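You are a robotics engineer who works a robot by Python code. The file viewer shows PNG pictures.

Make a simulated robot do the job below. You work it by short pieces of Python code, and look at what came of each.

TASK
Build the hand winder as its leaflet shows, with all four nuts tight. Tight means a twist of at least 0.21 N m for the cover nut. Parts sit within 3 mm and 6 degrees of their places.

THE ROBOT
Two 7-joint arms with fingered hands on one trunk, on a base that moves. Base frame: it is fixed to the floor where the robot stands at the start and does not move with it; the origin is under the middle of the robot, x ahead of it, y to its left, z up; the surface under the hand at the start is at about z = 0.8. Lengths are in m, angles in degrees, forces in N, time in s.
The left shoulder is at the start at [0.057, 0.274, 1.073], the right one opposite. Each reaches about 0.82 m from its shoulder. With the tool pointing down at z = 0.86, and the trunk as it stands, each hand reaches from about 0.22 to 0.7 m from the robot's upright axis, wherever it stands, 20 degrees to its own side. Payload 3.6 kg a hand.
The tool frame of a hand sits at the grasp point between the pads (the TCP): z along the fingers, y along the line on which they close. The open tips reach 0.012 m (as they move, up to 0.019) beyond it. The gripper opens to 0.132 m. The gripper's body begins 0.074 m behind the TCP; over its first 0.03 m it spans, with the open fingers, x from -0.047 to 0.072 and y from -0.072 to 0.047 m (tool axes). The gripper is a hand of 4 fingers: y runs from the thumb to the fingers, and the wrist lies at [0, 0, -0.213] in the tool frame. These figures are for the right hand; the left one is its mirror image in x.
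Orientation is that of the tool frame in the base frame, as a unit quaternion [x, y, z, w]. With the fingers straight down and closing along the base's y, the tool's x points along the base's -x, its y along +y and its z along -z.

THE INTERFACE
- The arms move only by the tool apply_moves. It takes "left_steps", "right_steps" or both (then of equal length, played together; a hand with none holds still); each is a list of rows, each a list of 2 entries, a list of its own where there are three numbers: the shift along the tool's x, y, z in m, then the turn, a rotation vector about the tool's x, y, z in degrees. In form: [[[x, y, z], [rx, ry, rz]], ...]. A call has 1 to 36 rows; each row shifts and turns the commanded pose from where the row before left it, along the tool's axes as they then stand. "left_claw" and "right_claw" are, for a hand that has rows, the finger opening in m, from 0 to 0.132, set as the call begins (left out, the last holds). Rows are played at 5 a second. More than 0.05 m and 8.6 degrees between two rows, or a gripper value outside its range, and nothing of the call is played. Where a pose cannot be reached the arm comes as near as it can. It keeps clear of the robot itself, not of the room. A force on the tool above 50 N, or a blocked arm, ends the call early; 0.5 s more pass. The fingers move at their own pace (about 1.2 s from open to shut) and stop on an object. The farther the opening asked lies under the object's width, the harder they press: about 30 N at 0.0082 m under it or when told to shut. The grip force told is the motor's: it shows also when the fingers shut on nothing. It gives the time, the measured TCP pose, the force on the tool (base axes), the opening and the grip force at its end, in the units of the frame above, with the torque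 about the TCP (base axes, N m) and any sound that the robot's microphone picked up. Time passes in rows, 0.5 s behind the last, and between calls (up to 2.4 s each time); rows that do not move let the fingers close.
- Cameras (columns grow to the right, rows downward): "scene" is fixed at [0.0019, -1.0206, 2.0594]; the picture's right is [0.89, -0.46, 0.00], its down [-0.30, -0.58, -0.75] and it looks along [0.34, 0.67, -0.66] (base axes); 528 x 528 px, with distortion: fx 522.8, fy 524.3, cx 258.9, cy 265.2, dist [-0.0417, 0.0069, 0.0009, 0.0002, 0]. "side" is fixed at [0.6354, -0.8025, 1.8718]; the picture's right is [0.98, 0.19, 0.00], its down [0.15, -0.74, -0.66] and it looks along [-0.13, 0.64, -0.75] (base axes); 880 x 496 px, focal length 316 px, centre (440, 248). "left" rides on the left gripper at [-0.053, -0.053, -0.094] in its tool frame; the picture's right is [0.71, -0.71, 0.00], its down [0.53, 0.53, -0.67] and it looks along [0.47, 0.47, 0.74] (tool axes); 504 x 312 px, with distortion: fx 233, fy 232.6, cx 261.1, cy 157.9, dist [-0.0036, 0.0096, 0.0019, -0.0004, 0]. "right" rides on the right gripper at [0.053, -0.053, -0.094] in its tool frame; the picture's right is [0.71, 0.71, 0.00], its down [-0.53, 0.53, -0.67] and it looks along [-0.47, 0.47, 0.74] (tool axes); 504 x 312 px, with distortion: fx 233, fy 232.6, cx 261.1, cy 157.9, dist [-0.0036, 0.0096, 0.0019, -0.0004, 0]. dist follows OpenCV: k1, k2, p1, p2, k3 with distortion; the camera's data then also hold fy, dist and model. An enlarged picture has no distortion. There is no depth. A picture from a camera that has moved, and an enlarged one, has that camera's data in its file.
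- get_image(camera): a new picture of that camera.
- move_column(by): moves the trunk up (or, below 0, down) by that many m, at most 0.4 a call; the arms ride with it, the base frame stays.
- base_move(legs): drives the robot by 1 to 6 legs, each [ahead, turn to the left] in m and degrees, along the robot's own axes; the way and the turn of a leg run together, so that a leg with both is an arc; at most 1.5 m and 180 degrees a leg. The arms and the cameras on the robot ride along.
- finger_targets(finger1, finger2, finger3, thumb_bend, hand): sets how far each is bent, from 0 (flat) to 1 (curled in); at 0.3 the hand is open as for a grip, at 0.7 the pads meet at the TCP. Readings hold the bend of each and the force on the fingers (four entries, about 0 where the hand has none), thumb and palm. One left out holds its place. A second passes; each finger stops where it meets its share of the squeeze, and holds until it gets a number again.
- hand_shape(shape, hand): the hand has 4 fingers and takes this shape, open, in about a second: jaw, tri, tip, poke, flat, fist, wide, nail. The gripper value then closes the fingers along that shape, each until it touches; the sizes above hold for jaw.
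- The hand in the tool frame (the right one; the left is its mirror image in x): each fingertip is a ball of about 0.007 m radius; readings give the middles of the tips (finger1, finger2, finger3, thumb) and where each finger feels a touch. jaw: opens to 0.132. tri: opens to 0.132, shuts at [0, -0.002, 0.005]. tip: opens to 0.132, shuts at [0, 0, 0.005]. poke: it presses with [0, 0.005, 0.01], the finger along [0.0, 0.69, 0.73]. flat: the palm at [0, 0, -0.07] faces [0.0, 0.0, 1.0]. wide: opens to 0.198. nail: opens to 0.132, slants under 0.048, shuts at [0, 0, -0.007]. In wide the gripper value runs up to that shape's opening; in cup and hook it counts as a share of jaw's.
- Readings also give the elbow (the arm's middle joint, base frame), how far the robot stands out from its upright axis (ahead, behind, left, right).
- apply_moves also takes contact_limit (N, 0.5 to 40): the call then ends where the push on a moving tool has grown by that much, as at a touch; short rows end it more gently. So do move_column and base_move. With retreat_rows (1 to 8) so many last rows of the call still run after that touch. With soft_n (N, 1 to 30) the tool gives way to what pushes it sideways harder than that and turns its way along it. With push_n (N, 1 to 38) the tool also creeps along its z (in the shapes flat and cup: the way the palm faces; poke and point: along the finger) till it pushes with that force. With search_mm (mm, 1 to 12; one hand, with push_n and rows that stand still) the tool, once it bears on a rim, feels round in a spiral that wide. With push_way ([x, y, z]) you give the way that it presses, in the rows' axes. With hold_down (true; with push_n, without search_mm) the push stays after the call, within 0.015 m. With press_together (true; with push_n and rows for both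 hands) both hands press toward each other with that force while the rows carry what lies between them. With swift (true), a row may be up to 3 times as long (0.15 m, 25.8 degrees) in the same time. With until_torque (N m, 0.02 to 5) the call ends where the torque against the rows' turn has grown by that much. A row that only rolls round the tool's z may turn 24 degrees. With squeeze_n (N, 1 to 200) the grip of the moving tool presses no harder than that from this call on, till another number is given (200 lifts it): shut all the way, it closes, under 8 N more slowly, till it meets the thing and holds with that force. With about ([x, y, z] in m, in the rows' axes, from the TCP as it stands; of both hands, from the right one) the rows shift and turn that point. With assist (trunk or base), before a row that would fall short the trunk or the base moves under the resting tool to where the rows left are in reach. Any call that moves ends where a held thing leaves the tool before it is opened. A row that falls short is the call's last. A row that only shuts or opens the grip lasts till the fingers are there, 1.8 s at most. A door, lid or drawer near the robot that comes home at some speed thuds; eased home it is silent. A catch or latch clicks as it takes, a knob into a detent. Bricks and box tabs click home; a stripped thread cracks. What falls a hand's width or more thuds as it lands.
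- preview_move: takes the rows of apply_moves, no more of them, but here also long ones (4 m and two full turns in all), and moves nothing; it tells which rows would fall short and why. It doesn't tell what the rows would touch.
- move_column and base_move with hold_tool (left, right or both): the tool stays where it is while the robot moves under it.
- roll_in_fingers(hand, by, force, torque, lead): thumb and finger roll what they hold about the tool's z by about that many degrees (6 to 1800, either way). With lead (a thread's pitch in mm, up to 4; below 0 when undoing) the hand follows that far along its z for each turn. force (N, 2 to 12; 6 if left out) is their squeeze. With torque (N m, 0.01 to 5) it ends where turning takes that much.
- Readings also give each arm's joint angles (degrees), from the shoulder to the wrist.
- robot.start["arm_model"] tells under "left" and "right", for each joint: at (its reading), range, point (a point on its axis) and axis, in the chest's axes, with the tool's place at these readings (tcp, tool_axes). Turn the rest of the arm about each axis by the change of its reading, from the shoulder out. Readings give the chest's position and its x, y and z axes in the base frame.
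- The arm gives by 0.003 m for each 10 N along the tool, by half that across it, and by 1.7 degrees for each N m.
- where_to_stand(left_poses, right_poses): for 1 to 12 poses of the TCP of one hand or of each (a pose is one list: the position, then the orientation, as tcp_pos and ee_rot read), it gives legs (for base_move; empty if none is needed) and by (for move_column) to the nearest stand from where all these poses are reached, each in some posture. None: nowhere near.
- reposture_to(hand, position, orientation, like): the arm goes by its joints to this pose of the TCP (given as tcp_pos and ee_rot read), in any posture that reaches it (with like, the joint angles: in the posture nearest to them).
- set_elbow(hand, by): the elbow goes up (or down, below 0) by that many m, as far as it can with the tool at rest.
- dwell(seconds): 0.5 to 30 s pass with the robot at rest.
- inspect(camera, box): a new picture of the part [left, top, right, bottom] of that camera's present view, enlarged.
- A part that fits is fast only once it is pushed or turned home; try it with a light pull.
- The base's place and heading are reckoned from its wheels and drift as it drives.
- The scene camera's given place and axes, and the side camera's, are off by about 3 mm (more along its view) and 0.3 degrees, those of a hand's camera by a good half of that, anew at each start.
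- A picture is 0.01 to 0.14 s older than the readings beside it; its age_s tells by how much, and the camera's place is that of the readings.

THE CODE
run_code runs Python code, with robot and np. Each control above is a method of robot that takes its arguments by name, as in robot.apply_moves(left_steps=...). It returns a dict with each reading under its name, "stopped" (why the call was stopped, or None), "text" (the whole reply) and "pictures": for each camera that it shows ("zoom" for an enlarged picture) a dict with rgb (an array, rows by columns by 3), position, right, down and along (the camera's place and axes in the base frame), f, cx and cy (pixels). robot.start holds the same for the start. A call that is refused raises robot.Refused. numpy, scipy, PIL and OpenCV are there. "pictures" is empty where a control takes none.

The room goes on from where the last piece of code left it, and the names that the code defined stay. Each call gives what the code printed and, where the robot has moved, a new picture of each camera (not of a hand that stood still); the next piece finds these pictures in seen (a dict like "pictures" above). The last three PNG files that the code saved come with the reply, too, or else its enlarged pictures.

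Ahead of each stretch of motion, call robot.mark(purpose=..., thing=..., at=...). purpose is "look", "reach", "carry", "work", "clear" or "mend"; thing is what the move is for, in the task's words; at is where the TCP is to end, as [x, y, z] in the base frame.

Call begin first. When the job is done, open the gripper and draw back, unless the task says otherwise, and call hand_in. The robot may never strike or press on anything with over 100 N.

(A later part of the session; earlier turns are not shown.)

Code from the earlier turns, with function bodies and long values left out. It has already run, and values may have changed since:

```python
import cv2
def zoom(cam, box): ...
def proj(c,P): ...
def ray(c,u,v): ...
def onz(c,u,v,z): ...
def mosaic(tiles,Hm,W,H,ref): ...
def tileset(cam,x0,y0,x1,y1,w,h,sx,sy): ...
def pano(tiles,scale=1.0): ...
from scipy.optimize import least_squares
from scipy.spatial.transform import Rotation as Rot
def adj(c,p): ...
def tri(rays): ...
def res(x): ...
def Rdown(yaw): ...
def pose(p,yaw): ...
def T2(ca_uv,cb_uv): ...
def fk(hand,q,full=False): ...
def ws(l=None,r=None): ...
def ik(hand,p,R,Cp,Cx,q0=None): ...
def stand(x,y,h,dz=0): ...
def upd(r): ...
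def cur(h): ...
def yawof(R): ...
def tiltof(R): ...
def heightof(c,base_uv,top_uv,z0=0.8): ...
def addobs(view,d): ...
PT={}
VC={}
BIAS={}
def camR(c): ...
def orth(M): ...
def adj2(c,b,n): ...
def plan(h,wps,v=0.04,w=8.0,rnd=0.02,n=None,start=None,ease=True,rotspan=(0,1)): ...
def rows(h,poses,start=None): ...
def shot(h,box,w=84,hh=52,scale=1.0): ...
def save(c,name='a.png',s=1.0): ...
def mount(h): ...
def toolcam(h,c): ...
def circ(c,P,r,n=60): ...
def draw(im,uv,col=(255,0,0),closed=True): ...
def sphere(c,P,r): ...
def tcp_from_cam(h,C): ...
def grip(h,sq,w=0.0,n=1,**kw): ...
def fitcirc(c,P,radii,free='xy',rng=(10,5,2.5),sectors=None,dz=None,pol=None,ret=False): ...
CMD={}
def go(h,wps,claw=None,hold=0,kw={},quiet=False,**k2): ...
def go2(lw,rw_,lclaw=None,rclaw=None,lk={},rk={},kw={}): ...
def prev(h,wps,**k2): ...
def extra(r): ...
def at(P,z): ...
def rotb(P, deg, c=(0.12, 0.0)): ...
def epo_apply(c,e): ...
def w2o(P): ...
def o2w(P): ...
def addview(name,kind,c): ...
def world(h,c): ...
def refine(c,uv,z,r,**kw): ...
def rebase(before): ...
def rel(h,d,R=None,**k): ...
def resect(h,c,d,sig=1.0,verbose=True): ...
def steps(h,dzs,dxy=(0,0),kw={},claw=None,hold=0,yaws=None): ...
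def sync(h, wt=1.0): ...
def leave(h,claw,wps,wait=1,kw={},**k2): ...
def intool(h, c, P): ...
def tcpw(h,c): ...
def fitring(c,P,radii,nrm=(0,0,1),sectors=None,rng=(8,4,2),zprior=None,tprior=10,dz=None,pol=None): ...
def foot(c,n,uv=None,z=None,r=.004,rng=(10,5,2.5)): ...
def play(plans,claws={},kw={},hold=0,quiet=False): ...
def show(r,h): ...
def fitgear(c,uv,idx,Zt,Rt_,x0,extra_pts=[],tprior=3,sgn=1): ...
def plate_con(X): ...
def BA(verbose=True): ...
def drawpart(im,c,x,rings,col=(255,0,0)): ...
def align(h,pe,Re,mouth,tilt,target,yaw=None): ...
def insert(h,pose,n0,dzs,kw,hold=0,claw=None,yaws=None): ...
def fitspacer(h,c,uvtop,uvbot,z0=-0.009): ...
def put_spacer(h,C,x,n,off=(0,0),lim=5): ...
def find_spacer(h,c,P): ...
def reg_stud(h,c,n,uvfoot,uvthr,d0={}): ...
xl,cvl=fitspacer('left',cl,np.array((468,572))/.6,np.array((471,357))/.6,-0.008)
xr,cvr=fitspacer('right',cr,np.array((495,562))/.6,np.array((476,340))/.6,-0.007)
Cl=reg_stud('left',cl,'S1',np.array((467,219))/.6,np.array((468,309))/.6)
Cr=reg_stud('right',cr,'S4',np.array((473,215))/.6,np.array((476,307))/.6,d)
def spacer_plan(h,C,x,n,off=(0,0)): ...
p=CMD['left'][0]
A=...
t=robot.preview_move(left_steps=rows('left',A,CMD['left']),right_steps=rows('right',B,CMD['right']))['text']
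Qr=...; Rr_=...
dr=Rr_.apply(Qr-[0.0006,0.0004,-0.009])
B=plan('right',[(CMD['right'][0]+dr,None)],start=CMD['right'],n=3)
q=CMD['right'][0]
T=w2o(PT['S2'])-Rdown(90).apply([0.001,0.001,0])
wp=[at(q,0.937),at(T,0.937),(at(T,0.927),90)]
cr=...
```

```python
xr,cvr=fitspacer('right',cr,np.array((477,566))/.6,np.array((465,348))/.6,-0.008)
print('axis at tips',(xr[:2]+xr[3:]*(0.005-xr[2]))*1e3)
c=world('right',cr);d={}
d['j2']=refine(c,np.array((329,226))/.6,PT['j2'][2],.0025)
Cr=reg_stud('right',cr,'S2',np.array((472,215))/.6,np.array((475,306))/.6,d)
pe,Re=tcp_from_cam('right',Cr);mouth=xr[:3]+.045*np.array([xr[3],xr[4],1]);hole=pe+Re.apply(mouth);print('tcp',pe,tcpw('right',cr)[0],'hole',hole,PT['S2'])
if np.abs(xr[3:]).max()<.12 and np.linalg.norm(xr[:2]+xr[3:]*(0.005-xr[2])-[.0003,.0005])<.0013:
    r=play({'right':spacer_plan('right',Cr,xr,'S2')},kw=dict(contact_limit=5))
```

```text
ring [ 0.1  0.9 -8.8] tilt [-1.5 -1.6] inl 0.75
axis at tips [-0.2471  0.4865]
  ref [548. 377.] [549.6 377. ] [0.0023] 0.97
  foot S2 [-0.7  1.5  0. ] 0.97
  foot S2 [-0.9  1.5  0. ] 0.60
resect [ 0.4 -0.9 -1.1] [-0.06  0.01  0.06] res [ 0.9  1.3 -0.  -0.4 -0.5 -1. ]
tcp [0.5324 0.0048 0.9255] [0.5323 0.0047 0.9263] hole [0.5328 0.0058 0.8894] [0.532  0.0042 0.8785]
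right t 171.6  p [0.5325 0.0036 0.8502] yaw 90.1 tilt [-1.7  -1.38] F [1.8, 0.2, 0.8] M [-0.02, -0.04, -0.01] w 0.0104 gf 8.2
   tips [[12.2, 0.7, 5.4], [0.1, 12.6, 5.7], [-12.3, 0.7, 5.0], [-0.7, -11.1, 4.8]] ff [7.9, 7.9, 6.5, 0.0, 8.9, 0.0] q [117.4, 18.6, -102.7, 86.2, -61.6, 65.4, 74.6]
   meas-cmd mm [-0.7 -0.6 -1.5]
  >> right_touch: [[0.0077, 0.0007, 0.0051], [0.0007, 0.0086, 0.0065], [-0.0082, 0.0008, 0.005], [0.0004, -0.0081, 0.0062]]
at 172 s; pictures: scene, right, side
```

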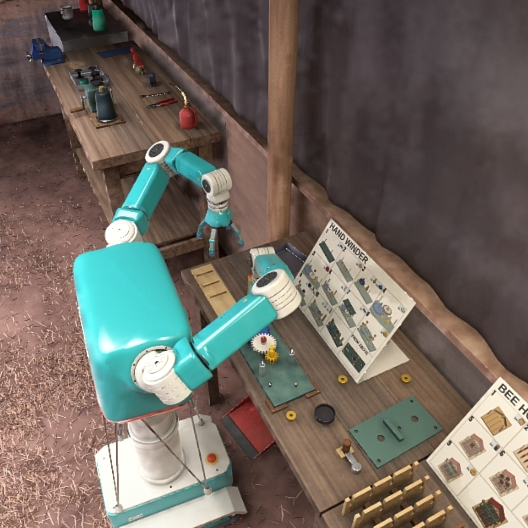

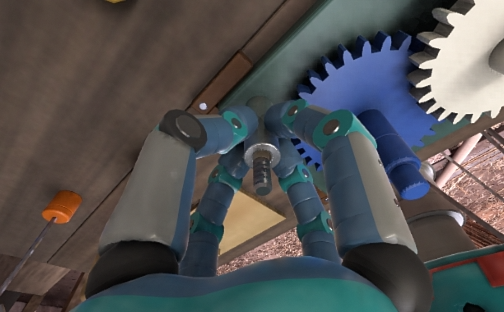

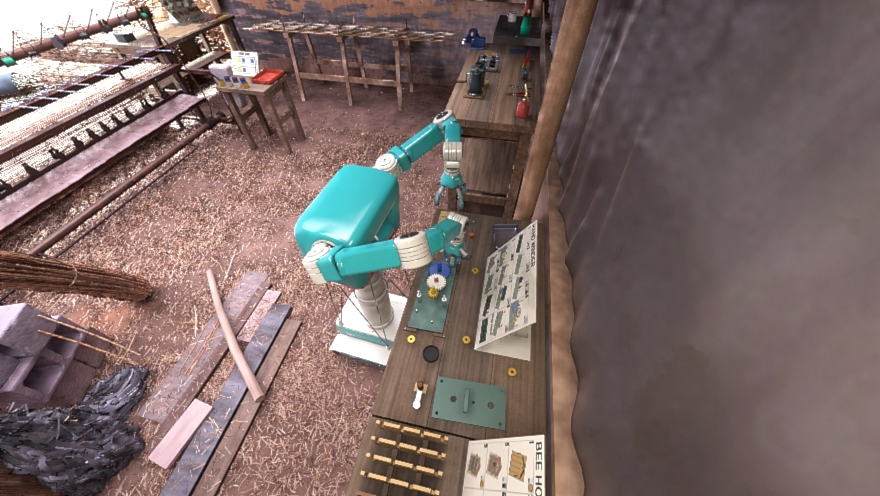

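```python
sync('right',0.5)
q=CMD['right'][0];T=w2o((PT['bar1']+PT['bar2'])/2);print(PT['bar1'],PT['bar2'],[PT[n] for n in('c1','c2','c3','c4','cA1','cA2','cA3')])
wp=[at(q,0.915),[0.57,-0.33,0.915],at(T,0.90),(at(T,0.86),137)]
if prev('right',wp,rnd=.04,rotspan=(0.15,0.9)):
    robot.mark(purpose='reach',thing='cover',at=at(T,0.819))
    r=leave('right',0.04,wp,rnd=.04,v=0.045,rotspan=(0.15,0.9))
    right10=shot('right',[60,0,460,250],126,78);save(right10,'a.png',.65)
    sd=zoom('side',[410,245,465,310]);save(cv2.resize(sd['rgb'][:,200:680],None,fx=1.4,fy=1.4),'b.png')
```

```text
[ 0.6608 -0.4743  0.8187] [ 0.6632 -0.5413  0.8156] [array([ 0.5755, -0.4632,  0.8036]), array([ 0.769 , -0.4562,  0.8042]), array([ 0.7728, -0.5523,  0.803 ]), array([ 0.5788, -0.5596,  0.8038]), array([ 0.6219, -0.51  ,  0.804 ]), array([ 0.6853, -0.5079,  0.8047]), array([ 0.7396, -0.5057,  0.8038])]
every row is in reach
right t 176.2  p [ 0.6632 -0.508   0.8612] yaw 136.9 tilt [ 0. -0.] F [0.2, 0.8, 0.3] M [0.0, -0.03, 0.01] w 0.0399 gf 0.0
   tips [[27.3, -0.2, 5.0], [-0.6, 27.2, 6.2], [-26.6, 0.1, 4.5], [-0.6, -26.5, 4.6]] ff [0.2, 0.1, 0.1, 0.0, 0.0, 0.0] q [94.0, 62.8, -100.9, 54.4, -66.5, 78.5, -45.6]
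   meas-cmd mm [1.1 0.1 1.2]
at 176 s; pictures: scene, right, side, a.png, b.png
```

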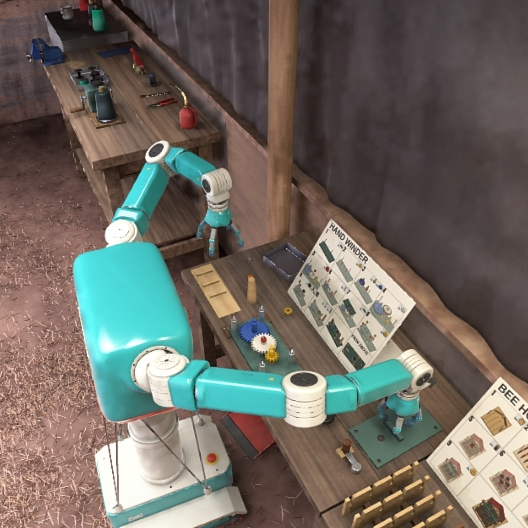

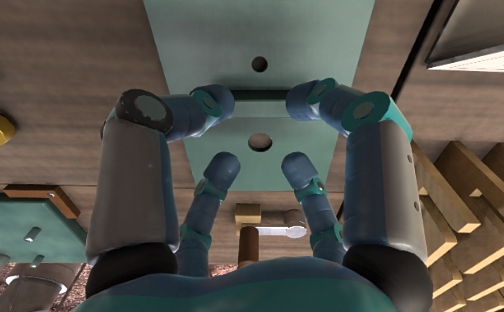

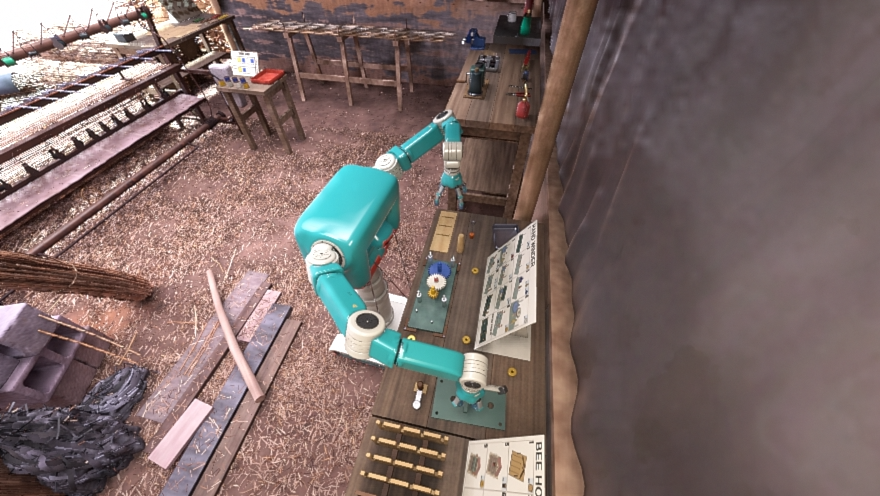

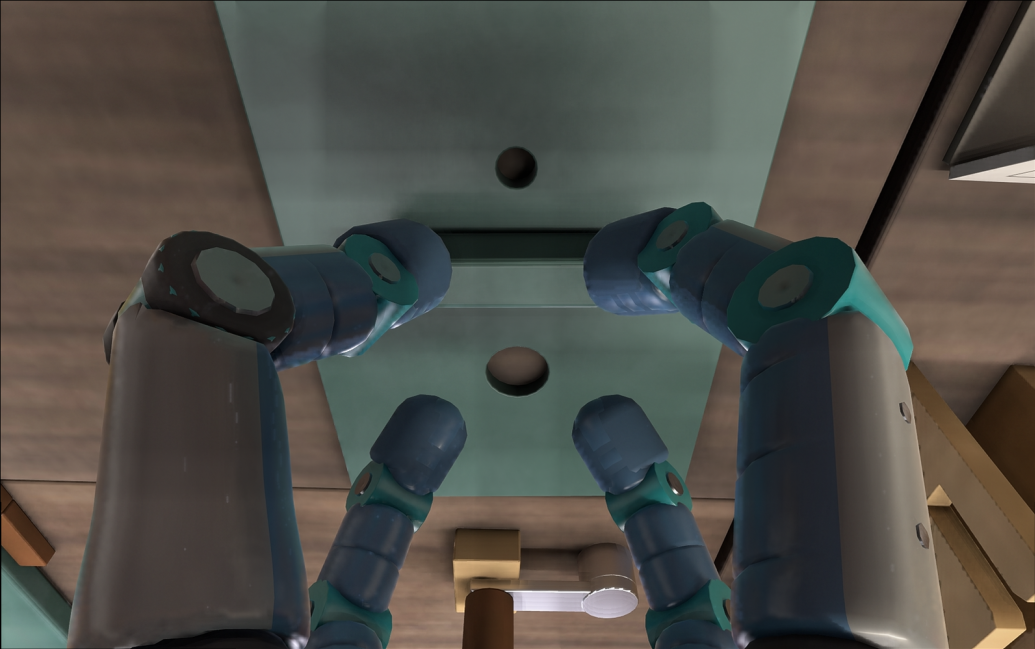

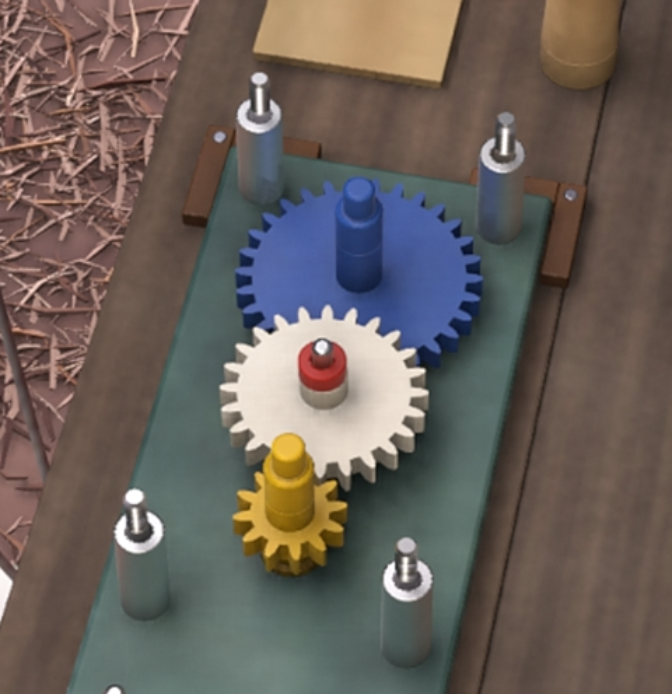

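```python
c=world('right',right10);right10['sig']=1.2
d={'cA2':refine(c,np.array((516,167))/.65,PT['cA2'][2],.005),'cA1':refine(c,np.array((517.5,371))/.65,PT['cA1'][2],.0102),'hub':np.array((609,603))/.65}
addview('right10','right',right10);addobs('right10',d);BA(1)
C=VC['right10'];print(PT['cA2'],PT['cA1'],PT['hub'])
zc=0.8038
for n,u,z_ in[('bar foot',(517,229),zc),('bar top near',(517,261),.818),('bar top far',(517,307),.818),('edge L',(215,0),zc),('edge L',(350,488),zc),('edge R',(815,0),zc),('edge R',(697,455),zc),('end',(440,495),zc),('end',(600,497),zc)]:
    print(n,onz(C,u[0]/.65,u[1]/.65,z_))
for z_ in(.816,.820): print(z_,onz(C,517/.65,261/.65,z_),onz(C,517/.65,307/.65,z_))
pe,Re=tcp_from_cam('right',C);print(pe,yawof(Re),tcpw('right',right10)[0])
```

```text
ref [794. 257.] [793.8 258.6] [0.0052] 0.97
  ref [796. 571.] [795.7 572.1] [0.01] 1.00
left [ 1.3 -1.  -1.9] [-0.08  0.17  0.02]
right [0.3 0.  0.5] [-0.15  0.08  0.18]
right10 [ 0.7 -0.5 -0.8] [-0.01 -0.1   0.04]
epoch [-0.0515  0.3089] 0.002457878248279827
bad [('drum', 'scene0', array([-0.8,  2.5]))]
[ 0.6844 -0.5072  0.8054] [ 0.621  -0.5094  0.8049] [ 0.5128 -0.5512  0.8209]
bar foot [ 0.668  -0.5079  0.8038]
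bar top near [ 0.6662 -0.508   0.818 ]
bar top far [ 0.653  -0.5084  0.818 ]
edge L [ 0.7161 -0.4438  0.8038]
edge L [ 0.5625 -0.4482  0.8038]
edge R [ 0.7204 -0.5683  0.8038]
edge R [ 0.5842 -0.5753  0.8038]
end [ 0.5594 -0.4819  0.8038]
end [ 0.56   -0.5433  0.8038]
0.816 [ 0.6652 -0.508   0.816 ] [ 0.6517 -0.5084  0.816 ]
0.82 [ 0.6673 -0.5079  0.82  ] [ 0.6542 -0.5083  0.82  ]
[ 0.6639 -0.5082  0.8611] 137.10694888552237 [ 0.6631 -0.5076  0.8616]
at 176 s; pictures: none, as the robot has not moved
```

```python
d=np.array([0.6612,-0.5081,0.8202])-pe
r=go('right',[(CMD['right'][0]+d,Rot.from_euler('z',0.1,degrees=True)*CMD['right'][1])],v=0.015)
r=grip('right',20,n=2)
right11=shot('right',[20,0,500,240],126,78);save(right11,'a.png',.55)
```

```text
right t 177.5  p [ 0.6593 -0.5084  0.8188] yaw 137.3 tilt [-0.04 -0.11] F [0.3, 0.1, -0.5] M [-0.03, 0.01, 0.03] w 0.0399 gf 0.1
   tips [[27.3, -0.2, 5.0], [-0.6, 27.2, 6.2], [-26.6, 0.1, 4.5], [-0.6, -26.5, 4.6]] ff [0.0, 0.0, 0.1, 0.1, 0.0, 0.0] q [90.4, 61.7, -102.6, 55.2, -65.9, 73.3, -45.9]
   meas-cmd mm [-0.1 -0.4 -0.3]
right t 179.4  p [ 0.6596 -0.5087  0.8188] yaw 137.3 tilt [-0.26 -0.02] F [-0.2, 0.5, -0.4] M [-0.02, 0.07, -0.02] w 0.0205 gf 19.5
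   tips [[15.9, -0.6, 4.9], [0.2, 14.4, 5.3], [-13.9, 0.3, 4.1], [0.9, -16.0, 4.7]] ff [19.4, 20.0, 18.4, 0.1, 19.3, 0.0] q [90.3, 61.7, -102.7, 55.2, -65.9, 73.3, -45.8]
  >> left_mean force: [0.25, -0.02, -0.06]
  >> right_mean force: [0.53, 0.1, -0.06]
  >> right_touch: [[0.0139, 0.0033, 0.0072], [0.0031, 0.0128, 0.0067], [-0.012, -0.003, 0.0059], [-0.0027, -0.0146, 0.0035]]
at 179 s; pictures: scene, right, side, a.png
```

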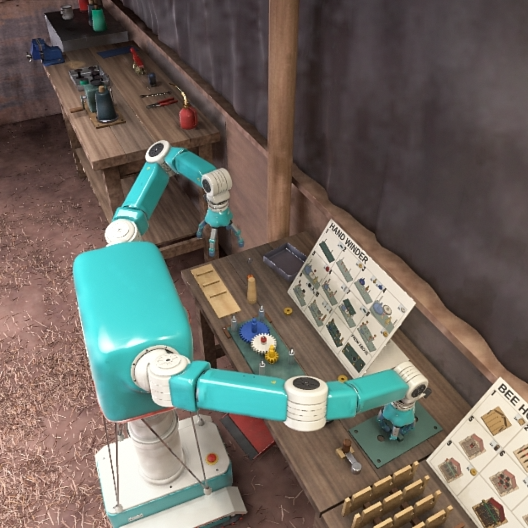

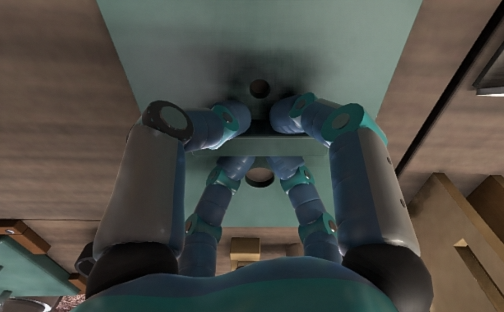

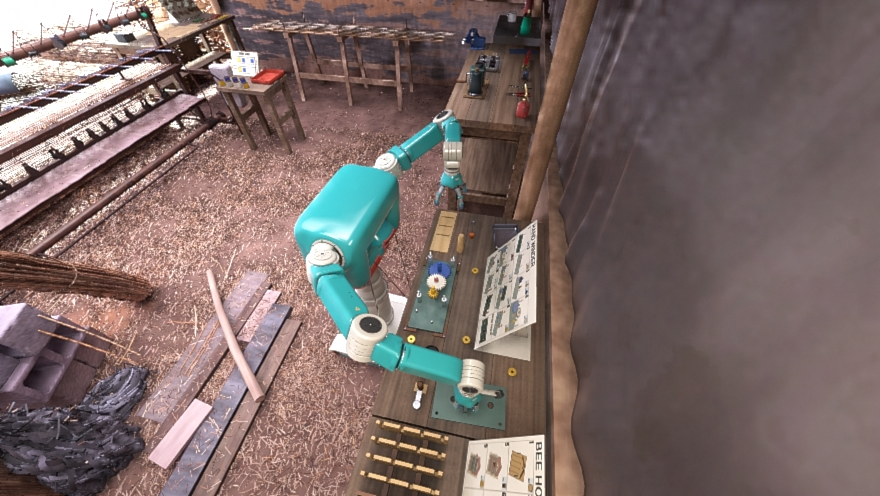

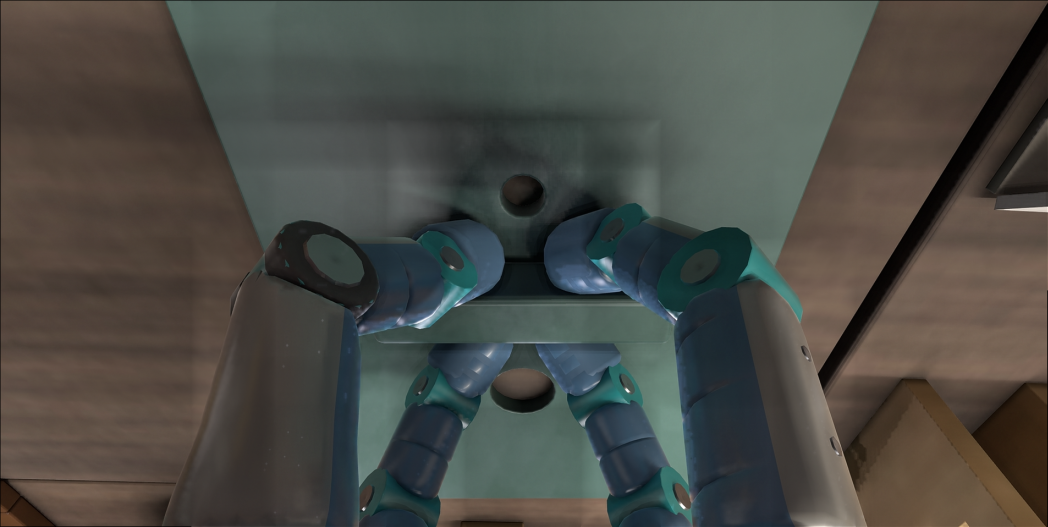

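```python
sync('right',0.5)
q=CMD['right'][0];u=(PT['A1']-PT['A3'])[:2];u/=np.linalg.norm(u);print(np.degrees(np.arctan2(u[1],u[0])))
T=w2o(at(PT['A2'][:2]+u*0.0243,0.908))
wp=[at(q,0.90),[0.53,-0.45,0.925],at(T,0.925),(T,137.3-92.8)]
pl=plan('right',wp,start=CMD['right'],rnd=.05,v=0.035,w=7.5,rotspan=(0.1,0.8))
Cn=np.array([[.125,.062],[.125,-.062],[-.1,.062],[-.1,-.062]])
for P,R in pl:
    a_=np.radians(yawof(R)-135);W=P[:2]+Cn@np.array([[np.cos(a_),np.sin(a_)],[-np.sin(a_),np.cos(a_)]]);zb=P[2]-.02
    m=[(0.668+(zb-0.8)*0.585-w[0]) for w in W if w[1]>-0.36]
    print(P.round(3),round(yawof(R)),'leaflet gap',np.round(min(m),3) if m else '-', 'minx',W[:,0].min().round(3))
t=robot.preview_move(right_steps=rows('right',pl,CMD['right']))['text'];print(t.split('\n')[0])
```

```text
89.40916567346002
[ 0.66  -0.508  0.83 ] 137 leaflet gap - minx 0.557
[ 0.659 -0.508  0.851] 137 leaflet gap - minx 0.557
[ 0.653 -0.505  0.883] 136 leaflet gap - minx 0.552
[ 0.631 -0.495  0.903] 128 leaflet gap - minx 0.524
[ 0.602 -0.483  0.911] 121 leaflet gap - minx 0.49
[ 0.573 -0.469  0.917] 114 leaflet gap - minx 0.457
[ 0.547 -0.451  0.922] 106 leaflet gap 0.238 minx 0.429
[ 0.53  -0.424  0.924] 99 leaflet gap 0.244 minx 0.412
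[ 0.523 -0.393  0.925] 92 leaflet gap 0.237 minx 0.407
[ 0.519 -0.361  0.925] 84 leaflet gap 0.226 minx 0.407
[ 0.514 -0.328  0.925] 77 leaflet gap 0.215 minx 0.409
[ 0.51  -0.296  0.925] 69 leaflet gap 0.204 minx 0.412
[ 0.506 -0.264  0.925] 62 leaflet gap 0.193 minx 0.418
[ 0.502 -0.232  0.925] 55 leaflet gap 0.145 minx 0.424
[ 0.498 -0.2    0.925] 47 leaflet gap 0.164 minx 0.432
[ 0.494 -0.168  0.925] 44 leaflet gap 0.173 minx 0.431
[ 0.49  -0.136  0.925] 44 leaflet gap 0.177 minx 0.427
[ 0.486 -0.104  0.924] 44 leaflet gap 0.18 minx 0.423
[ 0.483 -0.083  0.918] 44 leaflet gap 0.179 minx 0.42
[ 0.483 -0.08   0.908] 44 leaflet gap 0.174 minx 0.42
every row is in reach
at 179 s; pictures: scene, side
```

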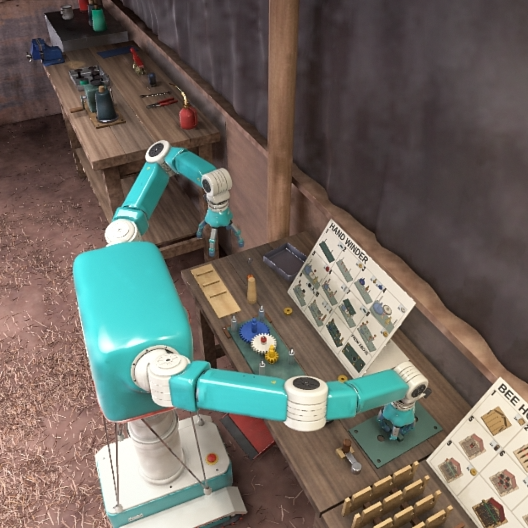

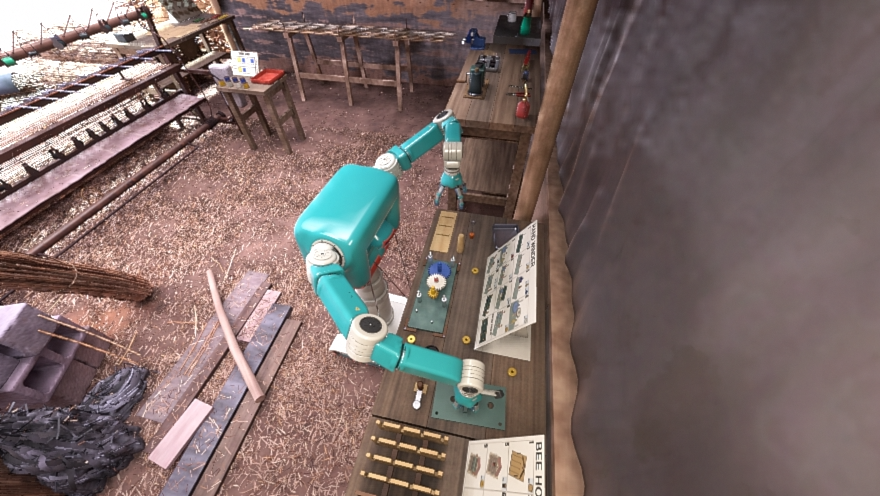

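```python
T[2]=0.917
wp=[at(q,0.90),[0.53,-0.45,0.928],at(T,0.928),(T,137.3-92.8)]
robot.mark(purpose='carry',thing='cover onto the four studs',at=at(T,0.877))
r=go('right',wp,rnd=.05,v=0.035,w=7.5,rotspan=(0.1,0.8))
right12=shot('right',[20,0,500,240],126,78);save(right12,'a.png',.55)
left19=shot('left',[200,135,325,250]);save(left19,'b.png')
sd=shot('side',[405,245,465,305],70,40);save(sd,'c.png',1.0)
```

```text
right t 184.0  p [ 0.4819 -0.0812  0.9187] yaw 44.7 tilt [-0.06 -0.15] F [-0.4, 0.4, -3.3] M [0.05, 0.0, 0.05] w 0.0205 gf 19.6
   tips [[15.9, -0.6, 4.9], [0.2, 14.4, 5.3], [-13.9, 0.3, 4.1], [0.9, -16.0, 4.7]] ff [21.3, 21.7, 20.2, 0.2, 20.5, 0.0] q [125.4, 39.4, -102.0, 111.6, -61.3, 63.6, 124.9]
   meas-cmd mm [-0.7 -1.4  1.7]
  >> right_touch: [[0.0143, 0.0027, 0.0068], [0.0031, 0.0125, 0.0065], [-0.0121, -0.0029, 0.0072], [-0.0028, -0.0137, 0.0041]]
at 184 s; pictures: scene, right, side, a.png, b.png, c.png
```

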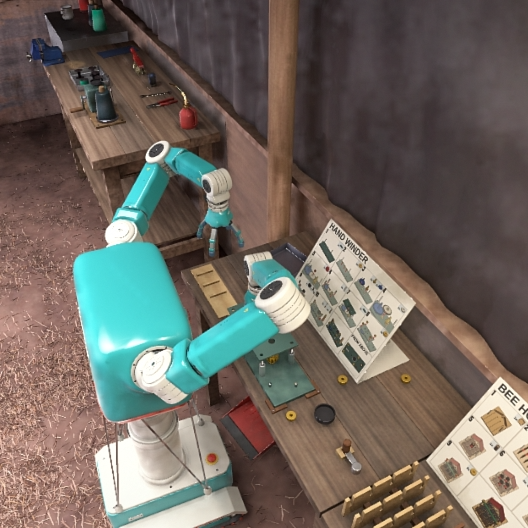

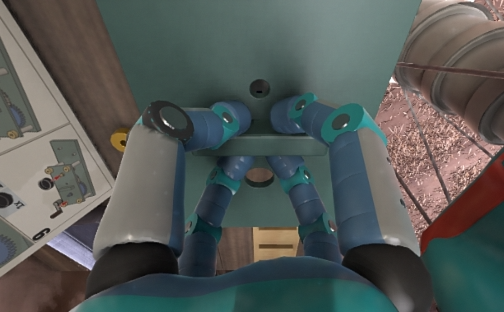

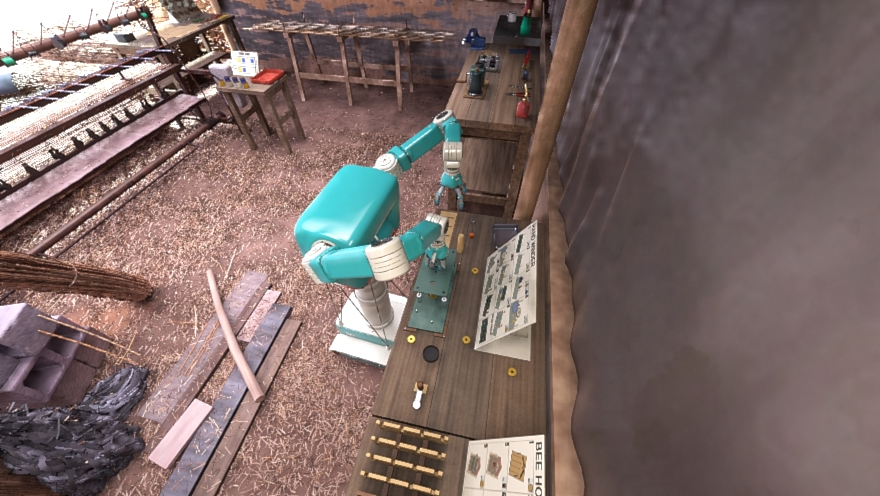

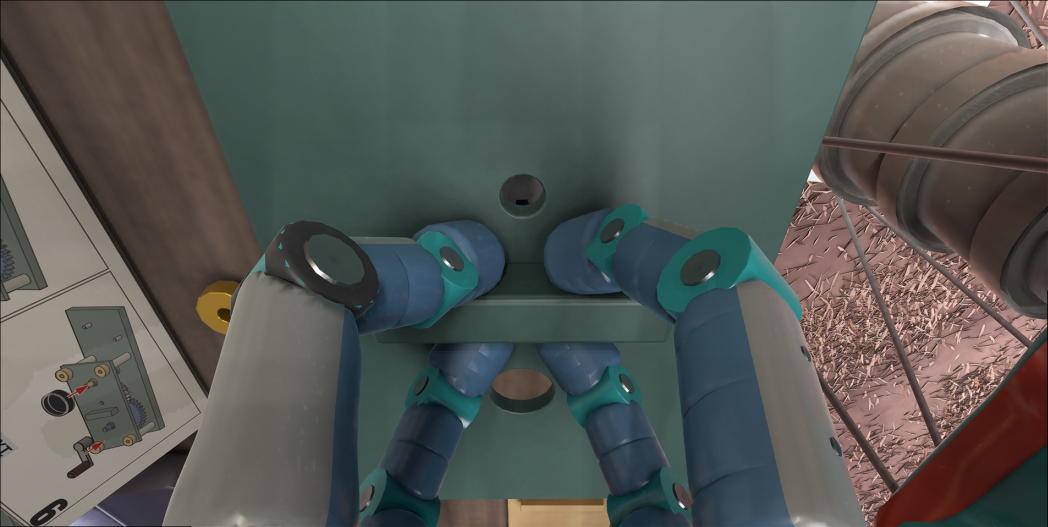

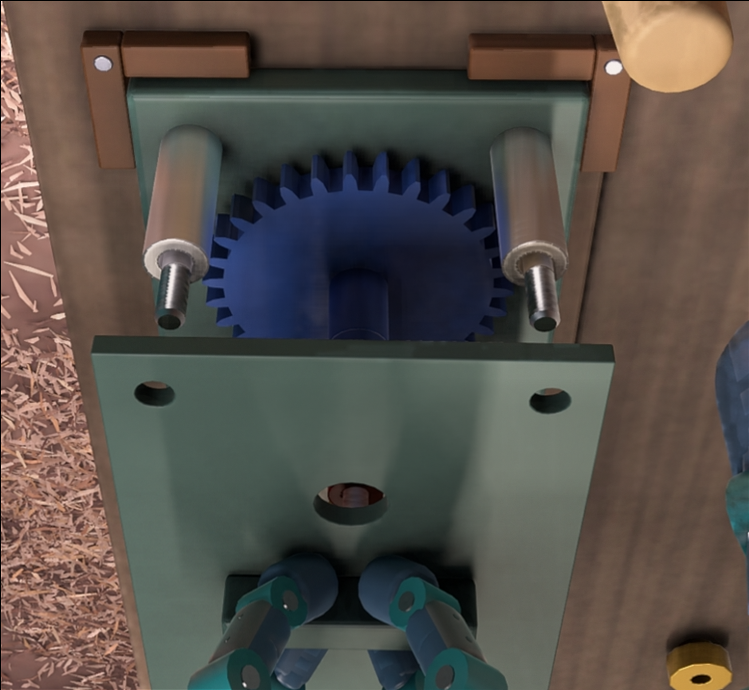

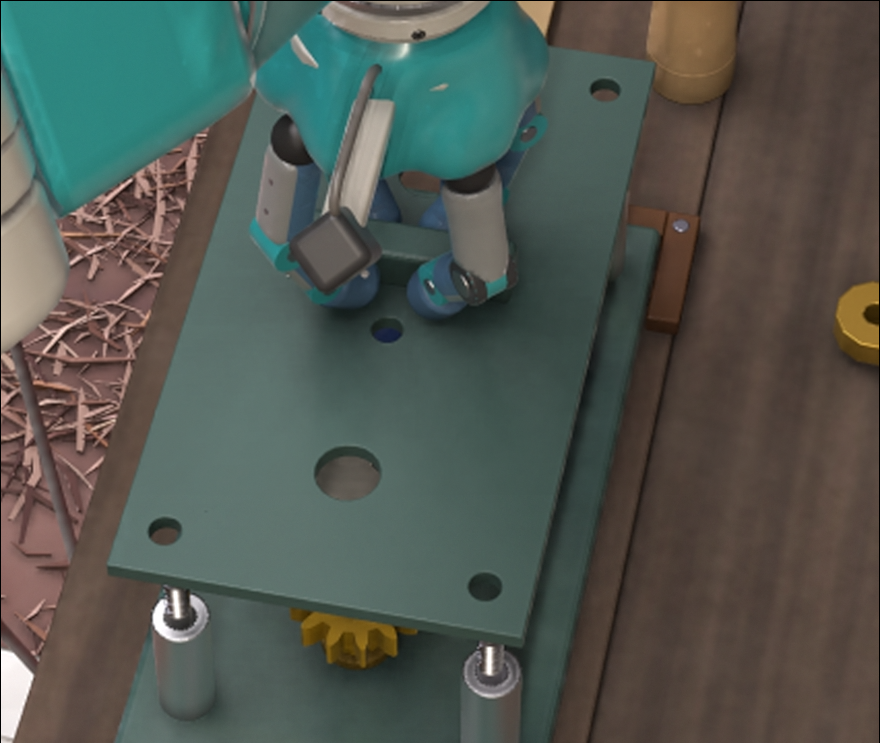

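```python
c=world('left',left19);left19['sig']=1.0;d={}
for n,uv,r_ in [('S1',(170,322),.003),('S2',(545,324),.003),('j1',(103,63),.0025),('j2',(613,67),.0025)]:
    d[n]=refine(c,np.array(uv,float),PT[n][2],r_)
d['nut1']=np.array((700,678.))
CL=resect('left',left19,d,1.0)
cs=adj2(sd,BIAS['side'],np.zeros(6))
print('side check j2',proj(cs,PT['j2']),'spacer tops',proj(cs,at(PT['S3'],.8575)),proj(cs,at(PT['S4'],.8575)))
oL={n:refine(CL,np.array(uv,float),0.905,r_) for n,uv,r_ in[('S1',(154,393),.0052),('S2',(550,400),.0052),('A1',(350,504),.01)]}
oS={n:refine(cs,np.array(uv,float),0.905,r_) for n,uv,r_ in[('S2',(605,89),.0052),('S3',(164,531),.0052),('S4',(485,586),.0052),('A3',(347,473),.01),('A2',(387,329),.0052)]}
def fitcover(views,z0):
    ctr=np.array(at(PT['A2'],0))
    def mod(x,n):
        R=Rot.from_rotvec(x[3:]);P=np.array(at(PT[n],0))-ctr;return ctr+x[:3]+R.apply(P)
    s=least_squares(lambda x:np.concatenate([proj(C,mod(x,n))-uv for C,o in views for n,uv in o.items()]),[0,0,z0,0,0,0],x_scale=[1e-3]*3+[.01]*3)
    print('cover off mm',(s.x[:2]*1e3).round(2),'z',s.x[2].round(4),'rot',np.degrees(s.x[3:]).round(2),'res',s.fun.round(1));return s.x
xc=fitcover([(CL,oL),(cs,oS)],.905)
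fitcover([(cs,oS)],.905);fitcover([(CL,oL)],.905)
```

```text
ref [170. 322.] [168.9 321.9] [0.0029] 1.00
  ref [545. 324.] [544.6 324.1] [0.0029] 1.00
  ref [103.  63.] [102.7  63.6] [0.0023] 1.00
  ref [613.  67.] [613.3  67.5] [0.0023] 1.00
resect [-0.4  1.2  0.5] [0.09 0.09 0.19] res [ -0.5  -1.   -0.2  -0.   -1.1   1.6  -0.4   1.8  23.9 -45.3]
side check j2 [680.1623 224.3682] spacer tops [177.9368 617.4324] [488.969  673.8397]
  ref [154. 393.] [154.2 393.5] [0.0048] 1.00
  ref [550. 400.] [549.7 400.7] [0.0049] 0.97
  ref [350. 504.] [350.3 503.9] [0.0097] 0.94
  ref [605.  89.] [604.8  89.8] [0.0049] 1.00
  ref [164. 531.] [164.6 530.9] [0.005] 1.00
  ref [485. 586.] [484.6 586.5] [0.0049] 1.00
  ref [347. 473.] [347.3 472.8] [0.01] 1.00
  ref [387. 329.] [386.7 329.8] [0.0049] 1.00
cover off mm [-1.48  0.55] z 0.9037 rot [-0.1  -0.61 -0.23] res [-0.7 -0.4  0.3 -0.1 -0.3  0.6  0.7 -0.1  0.2 -0.6  0.1  0.1 -0.   0.4  0.   0.6]
cover off mm [-1.52  0.36] z 0.904 rot [-0.15 -0.65 -0.17] res [ 0.1 -0.3  0.1 -0.4  0.2 -0.1 -0.1  0.3 -0.3  0.5]
cover off mm [-1.39 -0.2 ] z 0.9028 rot [ 0.12 -0.56 -0.22] res [ 0. -0. -0. -0. -0. -0.]
at 184 s; pictures: none, as the robot has not moved
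```

```python
del d['nut1'];CL=resect('left',left19,d,1.0)
xc=fitcover([(CL,oL),(cs,oS)],.905)
p,R=CMD['right'];pc=np.array(at(PT['A2'],0))+xc[:3];dR=Rot.from_rotvec(-xc[3:])
pt=tcpw('right',right12)[0]
pn=np.array(at(PT['A2'],xc[2]))+dR.apply(pt-pc)
ps=(p+(pn-pt)+[0,0,-0.0145],dR*R)
r=insert('right',ps,4,[-.0018]*6+[-.0025]*5+[-.0015]*2,dict(contact_limit=5))
left20=shot('left',[200,135,325,250]);save(left20,'b.png',.8)
sd=shot('side',[405,250,465,305],70,40);save(sd,'c.png',.8)
```

```text
resect [ 0.   0.7 -0.2] [0.05 0.07 0.05] res [-0.3 -1.   1.  -0.8 -1.3  1.3  0.5  0.4]
cover off mm [-1.55  0.48] z 0.9038 rot [-0.14 -0.72 -0.18] res [-1.  -0.4  0.8 -0.4  0.3  0.7  0.2 -0.2  0.1 -0.3  0.1 -0.1 -0.2  0.4 -0.3  0.6]
right t 187.9  p [ 0.482  -0.0809  0.8781] yaw 44.8 tilt [-0.57 -0.11] F [-0.6, -0.5, -0.5] M [0.03, -0.04, -0.01] w 0.0194 gf 19.9
   tips [[15.9, -0.6, 4.9], [0.2, 14.4, 5.3], [-13.9, 0.3, 4.1], [0.2, -16.4, 5.4]] ff [22.1, 22.8, 21.0, 0.1, 21.5, 0.0] q [122.4, 36.8, -105.3, 111.7, -64.8, 59.2, 126.1]
   meas-cmd mm [-2.3 -0.6  1.8]
  >> right_touch: [[0.0139, 0.0035, 0.0076], [0.0031, 0.0116, 0.0065], [-0.0113, -0.0032, 0.0074], [-0.0022, -0.0139, 0.0051]]
at 188 s; pictures: scene, right, side, b.png, c.png
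```

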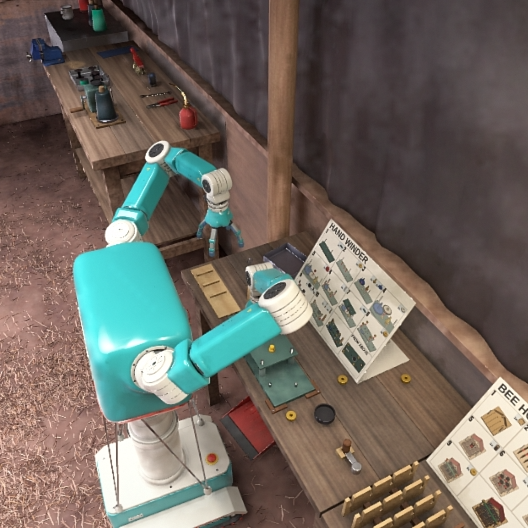

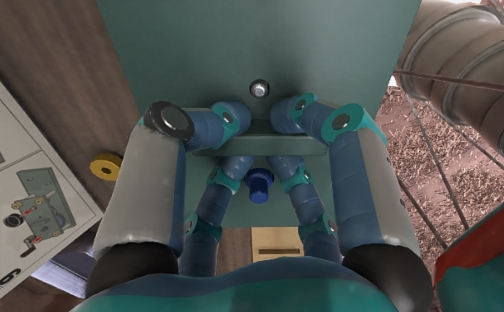

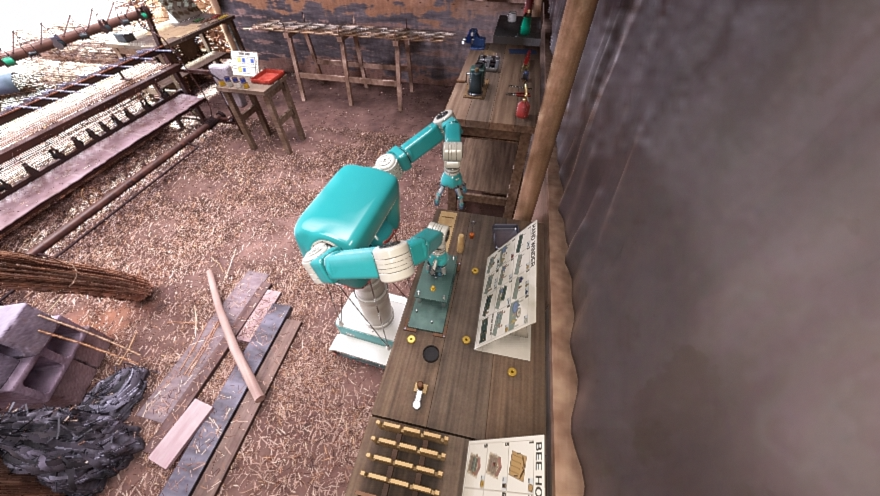

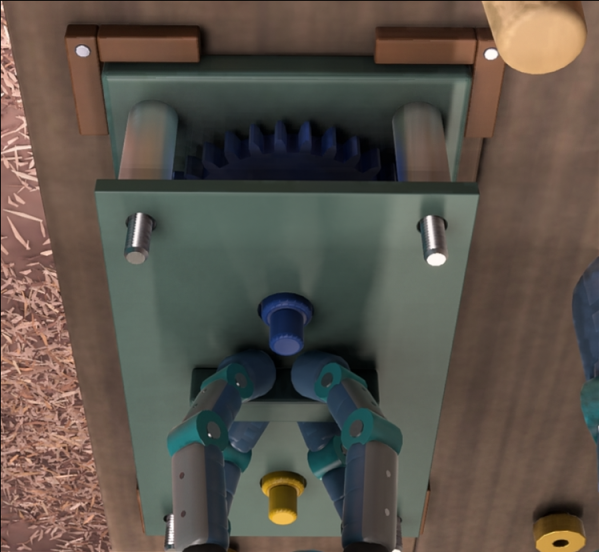

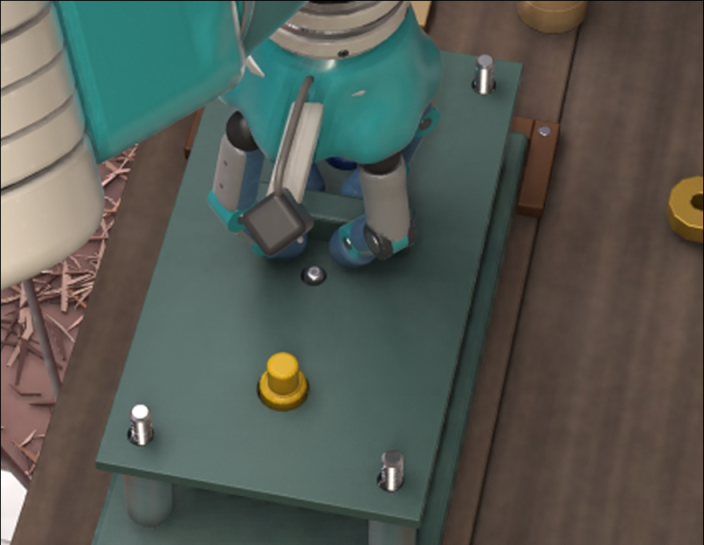

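```python
sync('left',0.5);sync('right',0.5)
p=CMD['left'][0];q=CMD['right'][0];N1=w2o(PT['nut1']);N2=w2o(PT['nut2'])
n=24
def plan_yaw(h,wps,yaw0,yaw1,n,span=(0,1),start=None,**k):
    st=CMD[h] if start is None else start
    pl=plan(h,wps[:-1]+[(wps[-1],None)],start=st,n=n,**k)
    R0=st[1];tilt=(Rdown(yaw0).inv()*R0).as_rotvec();out=[]
    for i,(P,_) in enumerate(pl):
        u=np.clip(((i+1)/n-span[0])/(span[1]-span[0]),0,1)
        out.append((P,Rdown(yaw0+(yaw1-yaw0)*u)*Rot.from_rotvec(tilt*(1-u))))
    return out
B=[CMD['right']]+plan_yaw('right',[at(q,0.92),[0.60,-0.29,0.92],at(N2,0.88),at(N2,0.832)],44.8,225,n+2,span=(0.12,0.95),rnd=.03)
A=[CMD['left']]*8+plan('left',[at(N1,0.94),(at(N1,0.832),135)],start=CMD['left'],n=n+3-8,rnd=.04)
print([ (P.round(3).tolist(),round(yawof(R))) for P,R in B[::3]],max(np.linalg.norm(x[1]) for x in rows('right',B,CMD['right'])))
t=robot.preview_move(left_steps=rows('left',A,CMD['left']),right_steps=rows('right',B,CMD['right']))['text'];print(t.split('\n')[0])
```

```text
[([0.483, -0.081, 0.877], 45), ([0.485, -0.084, 0.907], 45), ([0.505, -0.12, 0.92], 69), ([0.528, -0.16, 0.92], 94), ([0.55, -0.2, 0.92], 119), ([0.572, -0.241, 0.92], 144), ([0.596, -0.28, 0.918], 169), ([0.623, -0.303, 0.891], -166), ([0.633, -0.309, 0.847], -141)] 8.355792023787147
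every row is in reach
at 188 s; pictures: scene, side
```

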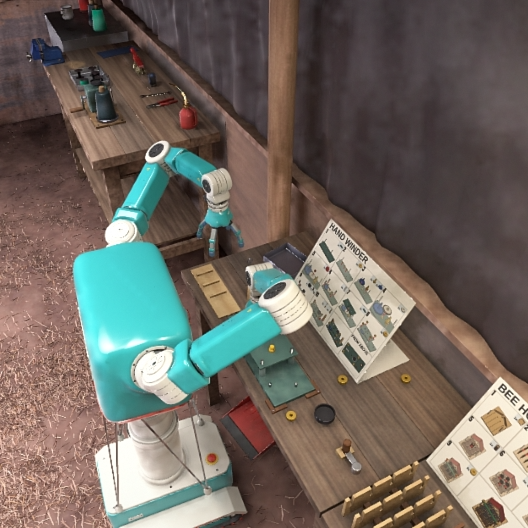

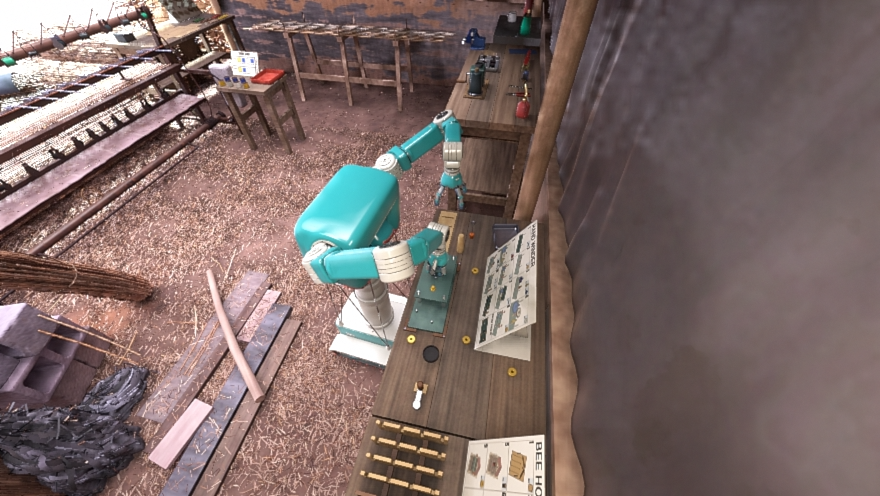

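```python
robot.mark(purpose='reach',thing='first two nuts',at=at(N2,0.815))
r=play({'left':A,'right':B},{'left':0.044,'right':0.044})
cl=shot('left',[205,60,315,175]);cr=shot('right',[205,60,315,175])
def find_nut(h,c,P,show_=True):
    pw,Rw=tcpw(h,c);tc=toolcam(h,c);Q=Rw.inv().apply(np.array(P)-pw)
    best=None
    for dx in(-.002,0,.002):
        for dy in(-.002,0,.002):
            Q1,rr,q=fitcirc(tc,Q+[dx,dy,0],[.0044,.0146],'xyr',rng=(10,5,2.5),sectors=[None,[(170,10)]],pol=[1,0],ret=True)
            if best is None or q>best[1]: best=(Q1,q,rr)
    print(h,'nut top in tool',(best[0]*1e3).round(1),'pred',(Q*1e3).round(1),'q %.2f'%best[1],best[2])
    im=c['rgb'].copy();draw(im,circ(tc,best[0],best[2][0]));draw(im,circ(tc,best[0],best[2][1]));draw(im,circ(tc,best[0]+[0,0,.014],best[2][1]),(0,255,0));c['ov']=im
    return best[0],Rw
Ql,Rl=find_nut('left',cl,PT['nut1']);Qr,Rr_=find_nut('right',cr,PT['nut2'])
save(np.hstack([cl['ov'][:680,:650],cr['ov'][:680,:650]]),s=.8)
```

```text
left t 196.3  p [ 0.6241 -0.0002  0.832 ] yaw 135.0 tilt [-0.04  0.51] F [-0.5, -0.5, 0.6] M [0.01, -0.02, -0.01] w 0.0434 gf 0.1
   tips [[-28.7, -0.6, 5.5], [0.3, 29.2, 4.9], [28.6, -0.2, 5.0], [-0.1, -29.2, 5.5]] ff [0.1, 0.0, 0.0, 0.0, 0.0, 0.0] q [94.6, 27.9, -81.4, 77.8, -85.3, 82.9, 118.6]
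   meas-cmd mm [-2.2 -0.1  0. ]
right t 196.3  p [ 0.6333 -0.3087  0.832 ] yaw -134.8 tilt [-0.17 -0.19] F [-0.5, 0.3, -0.5] M [-0.03, 0.04, 0.04] w 0.0436 gf 0.1
   tips [[28.2, -0.2, 5.2], [-0.4, 29.2, 5.1], [-29.6, 0.2, 5.0], [0.2, -29.7, 4.6]] ff [0.0, 0.0, 0.0, 0.1, 0.0, 0.1] q [92.8, 57.0, -90.8, 85.1, -78.9, 76.1, -95.4]
   meas-cmd mm [0.1 0.6 0. ]
left nut top in tool [ 2.2 -0.5 17.8] pred [ 1.4 -0.7 17.8] q 0.91 [0.0043 0.0131]
right nut top in tool [-1.2  1.  18.1] pred [-0.3  0.7 18.1] q 0.92 [0.0044 0.013 ]
at 196 s; pictures: scene, right, left, side, a.png
```

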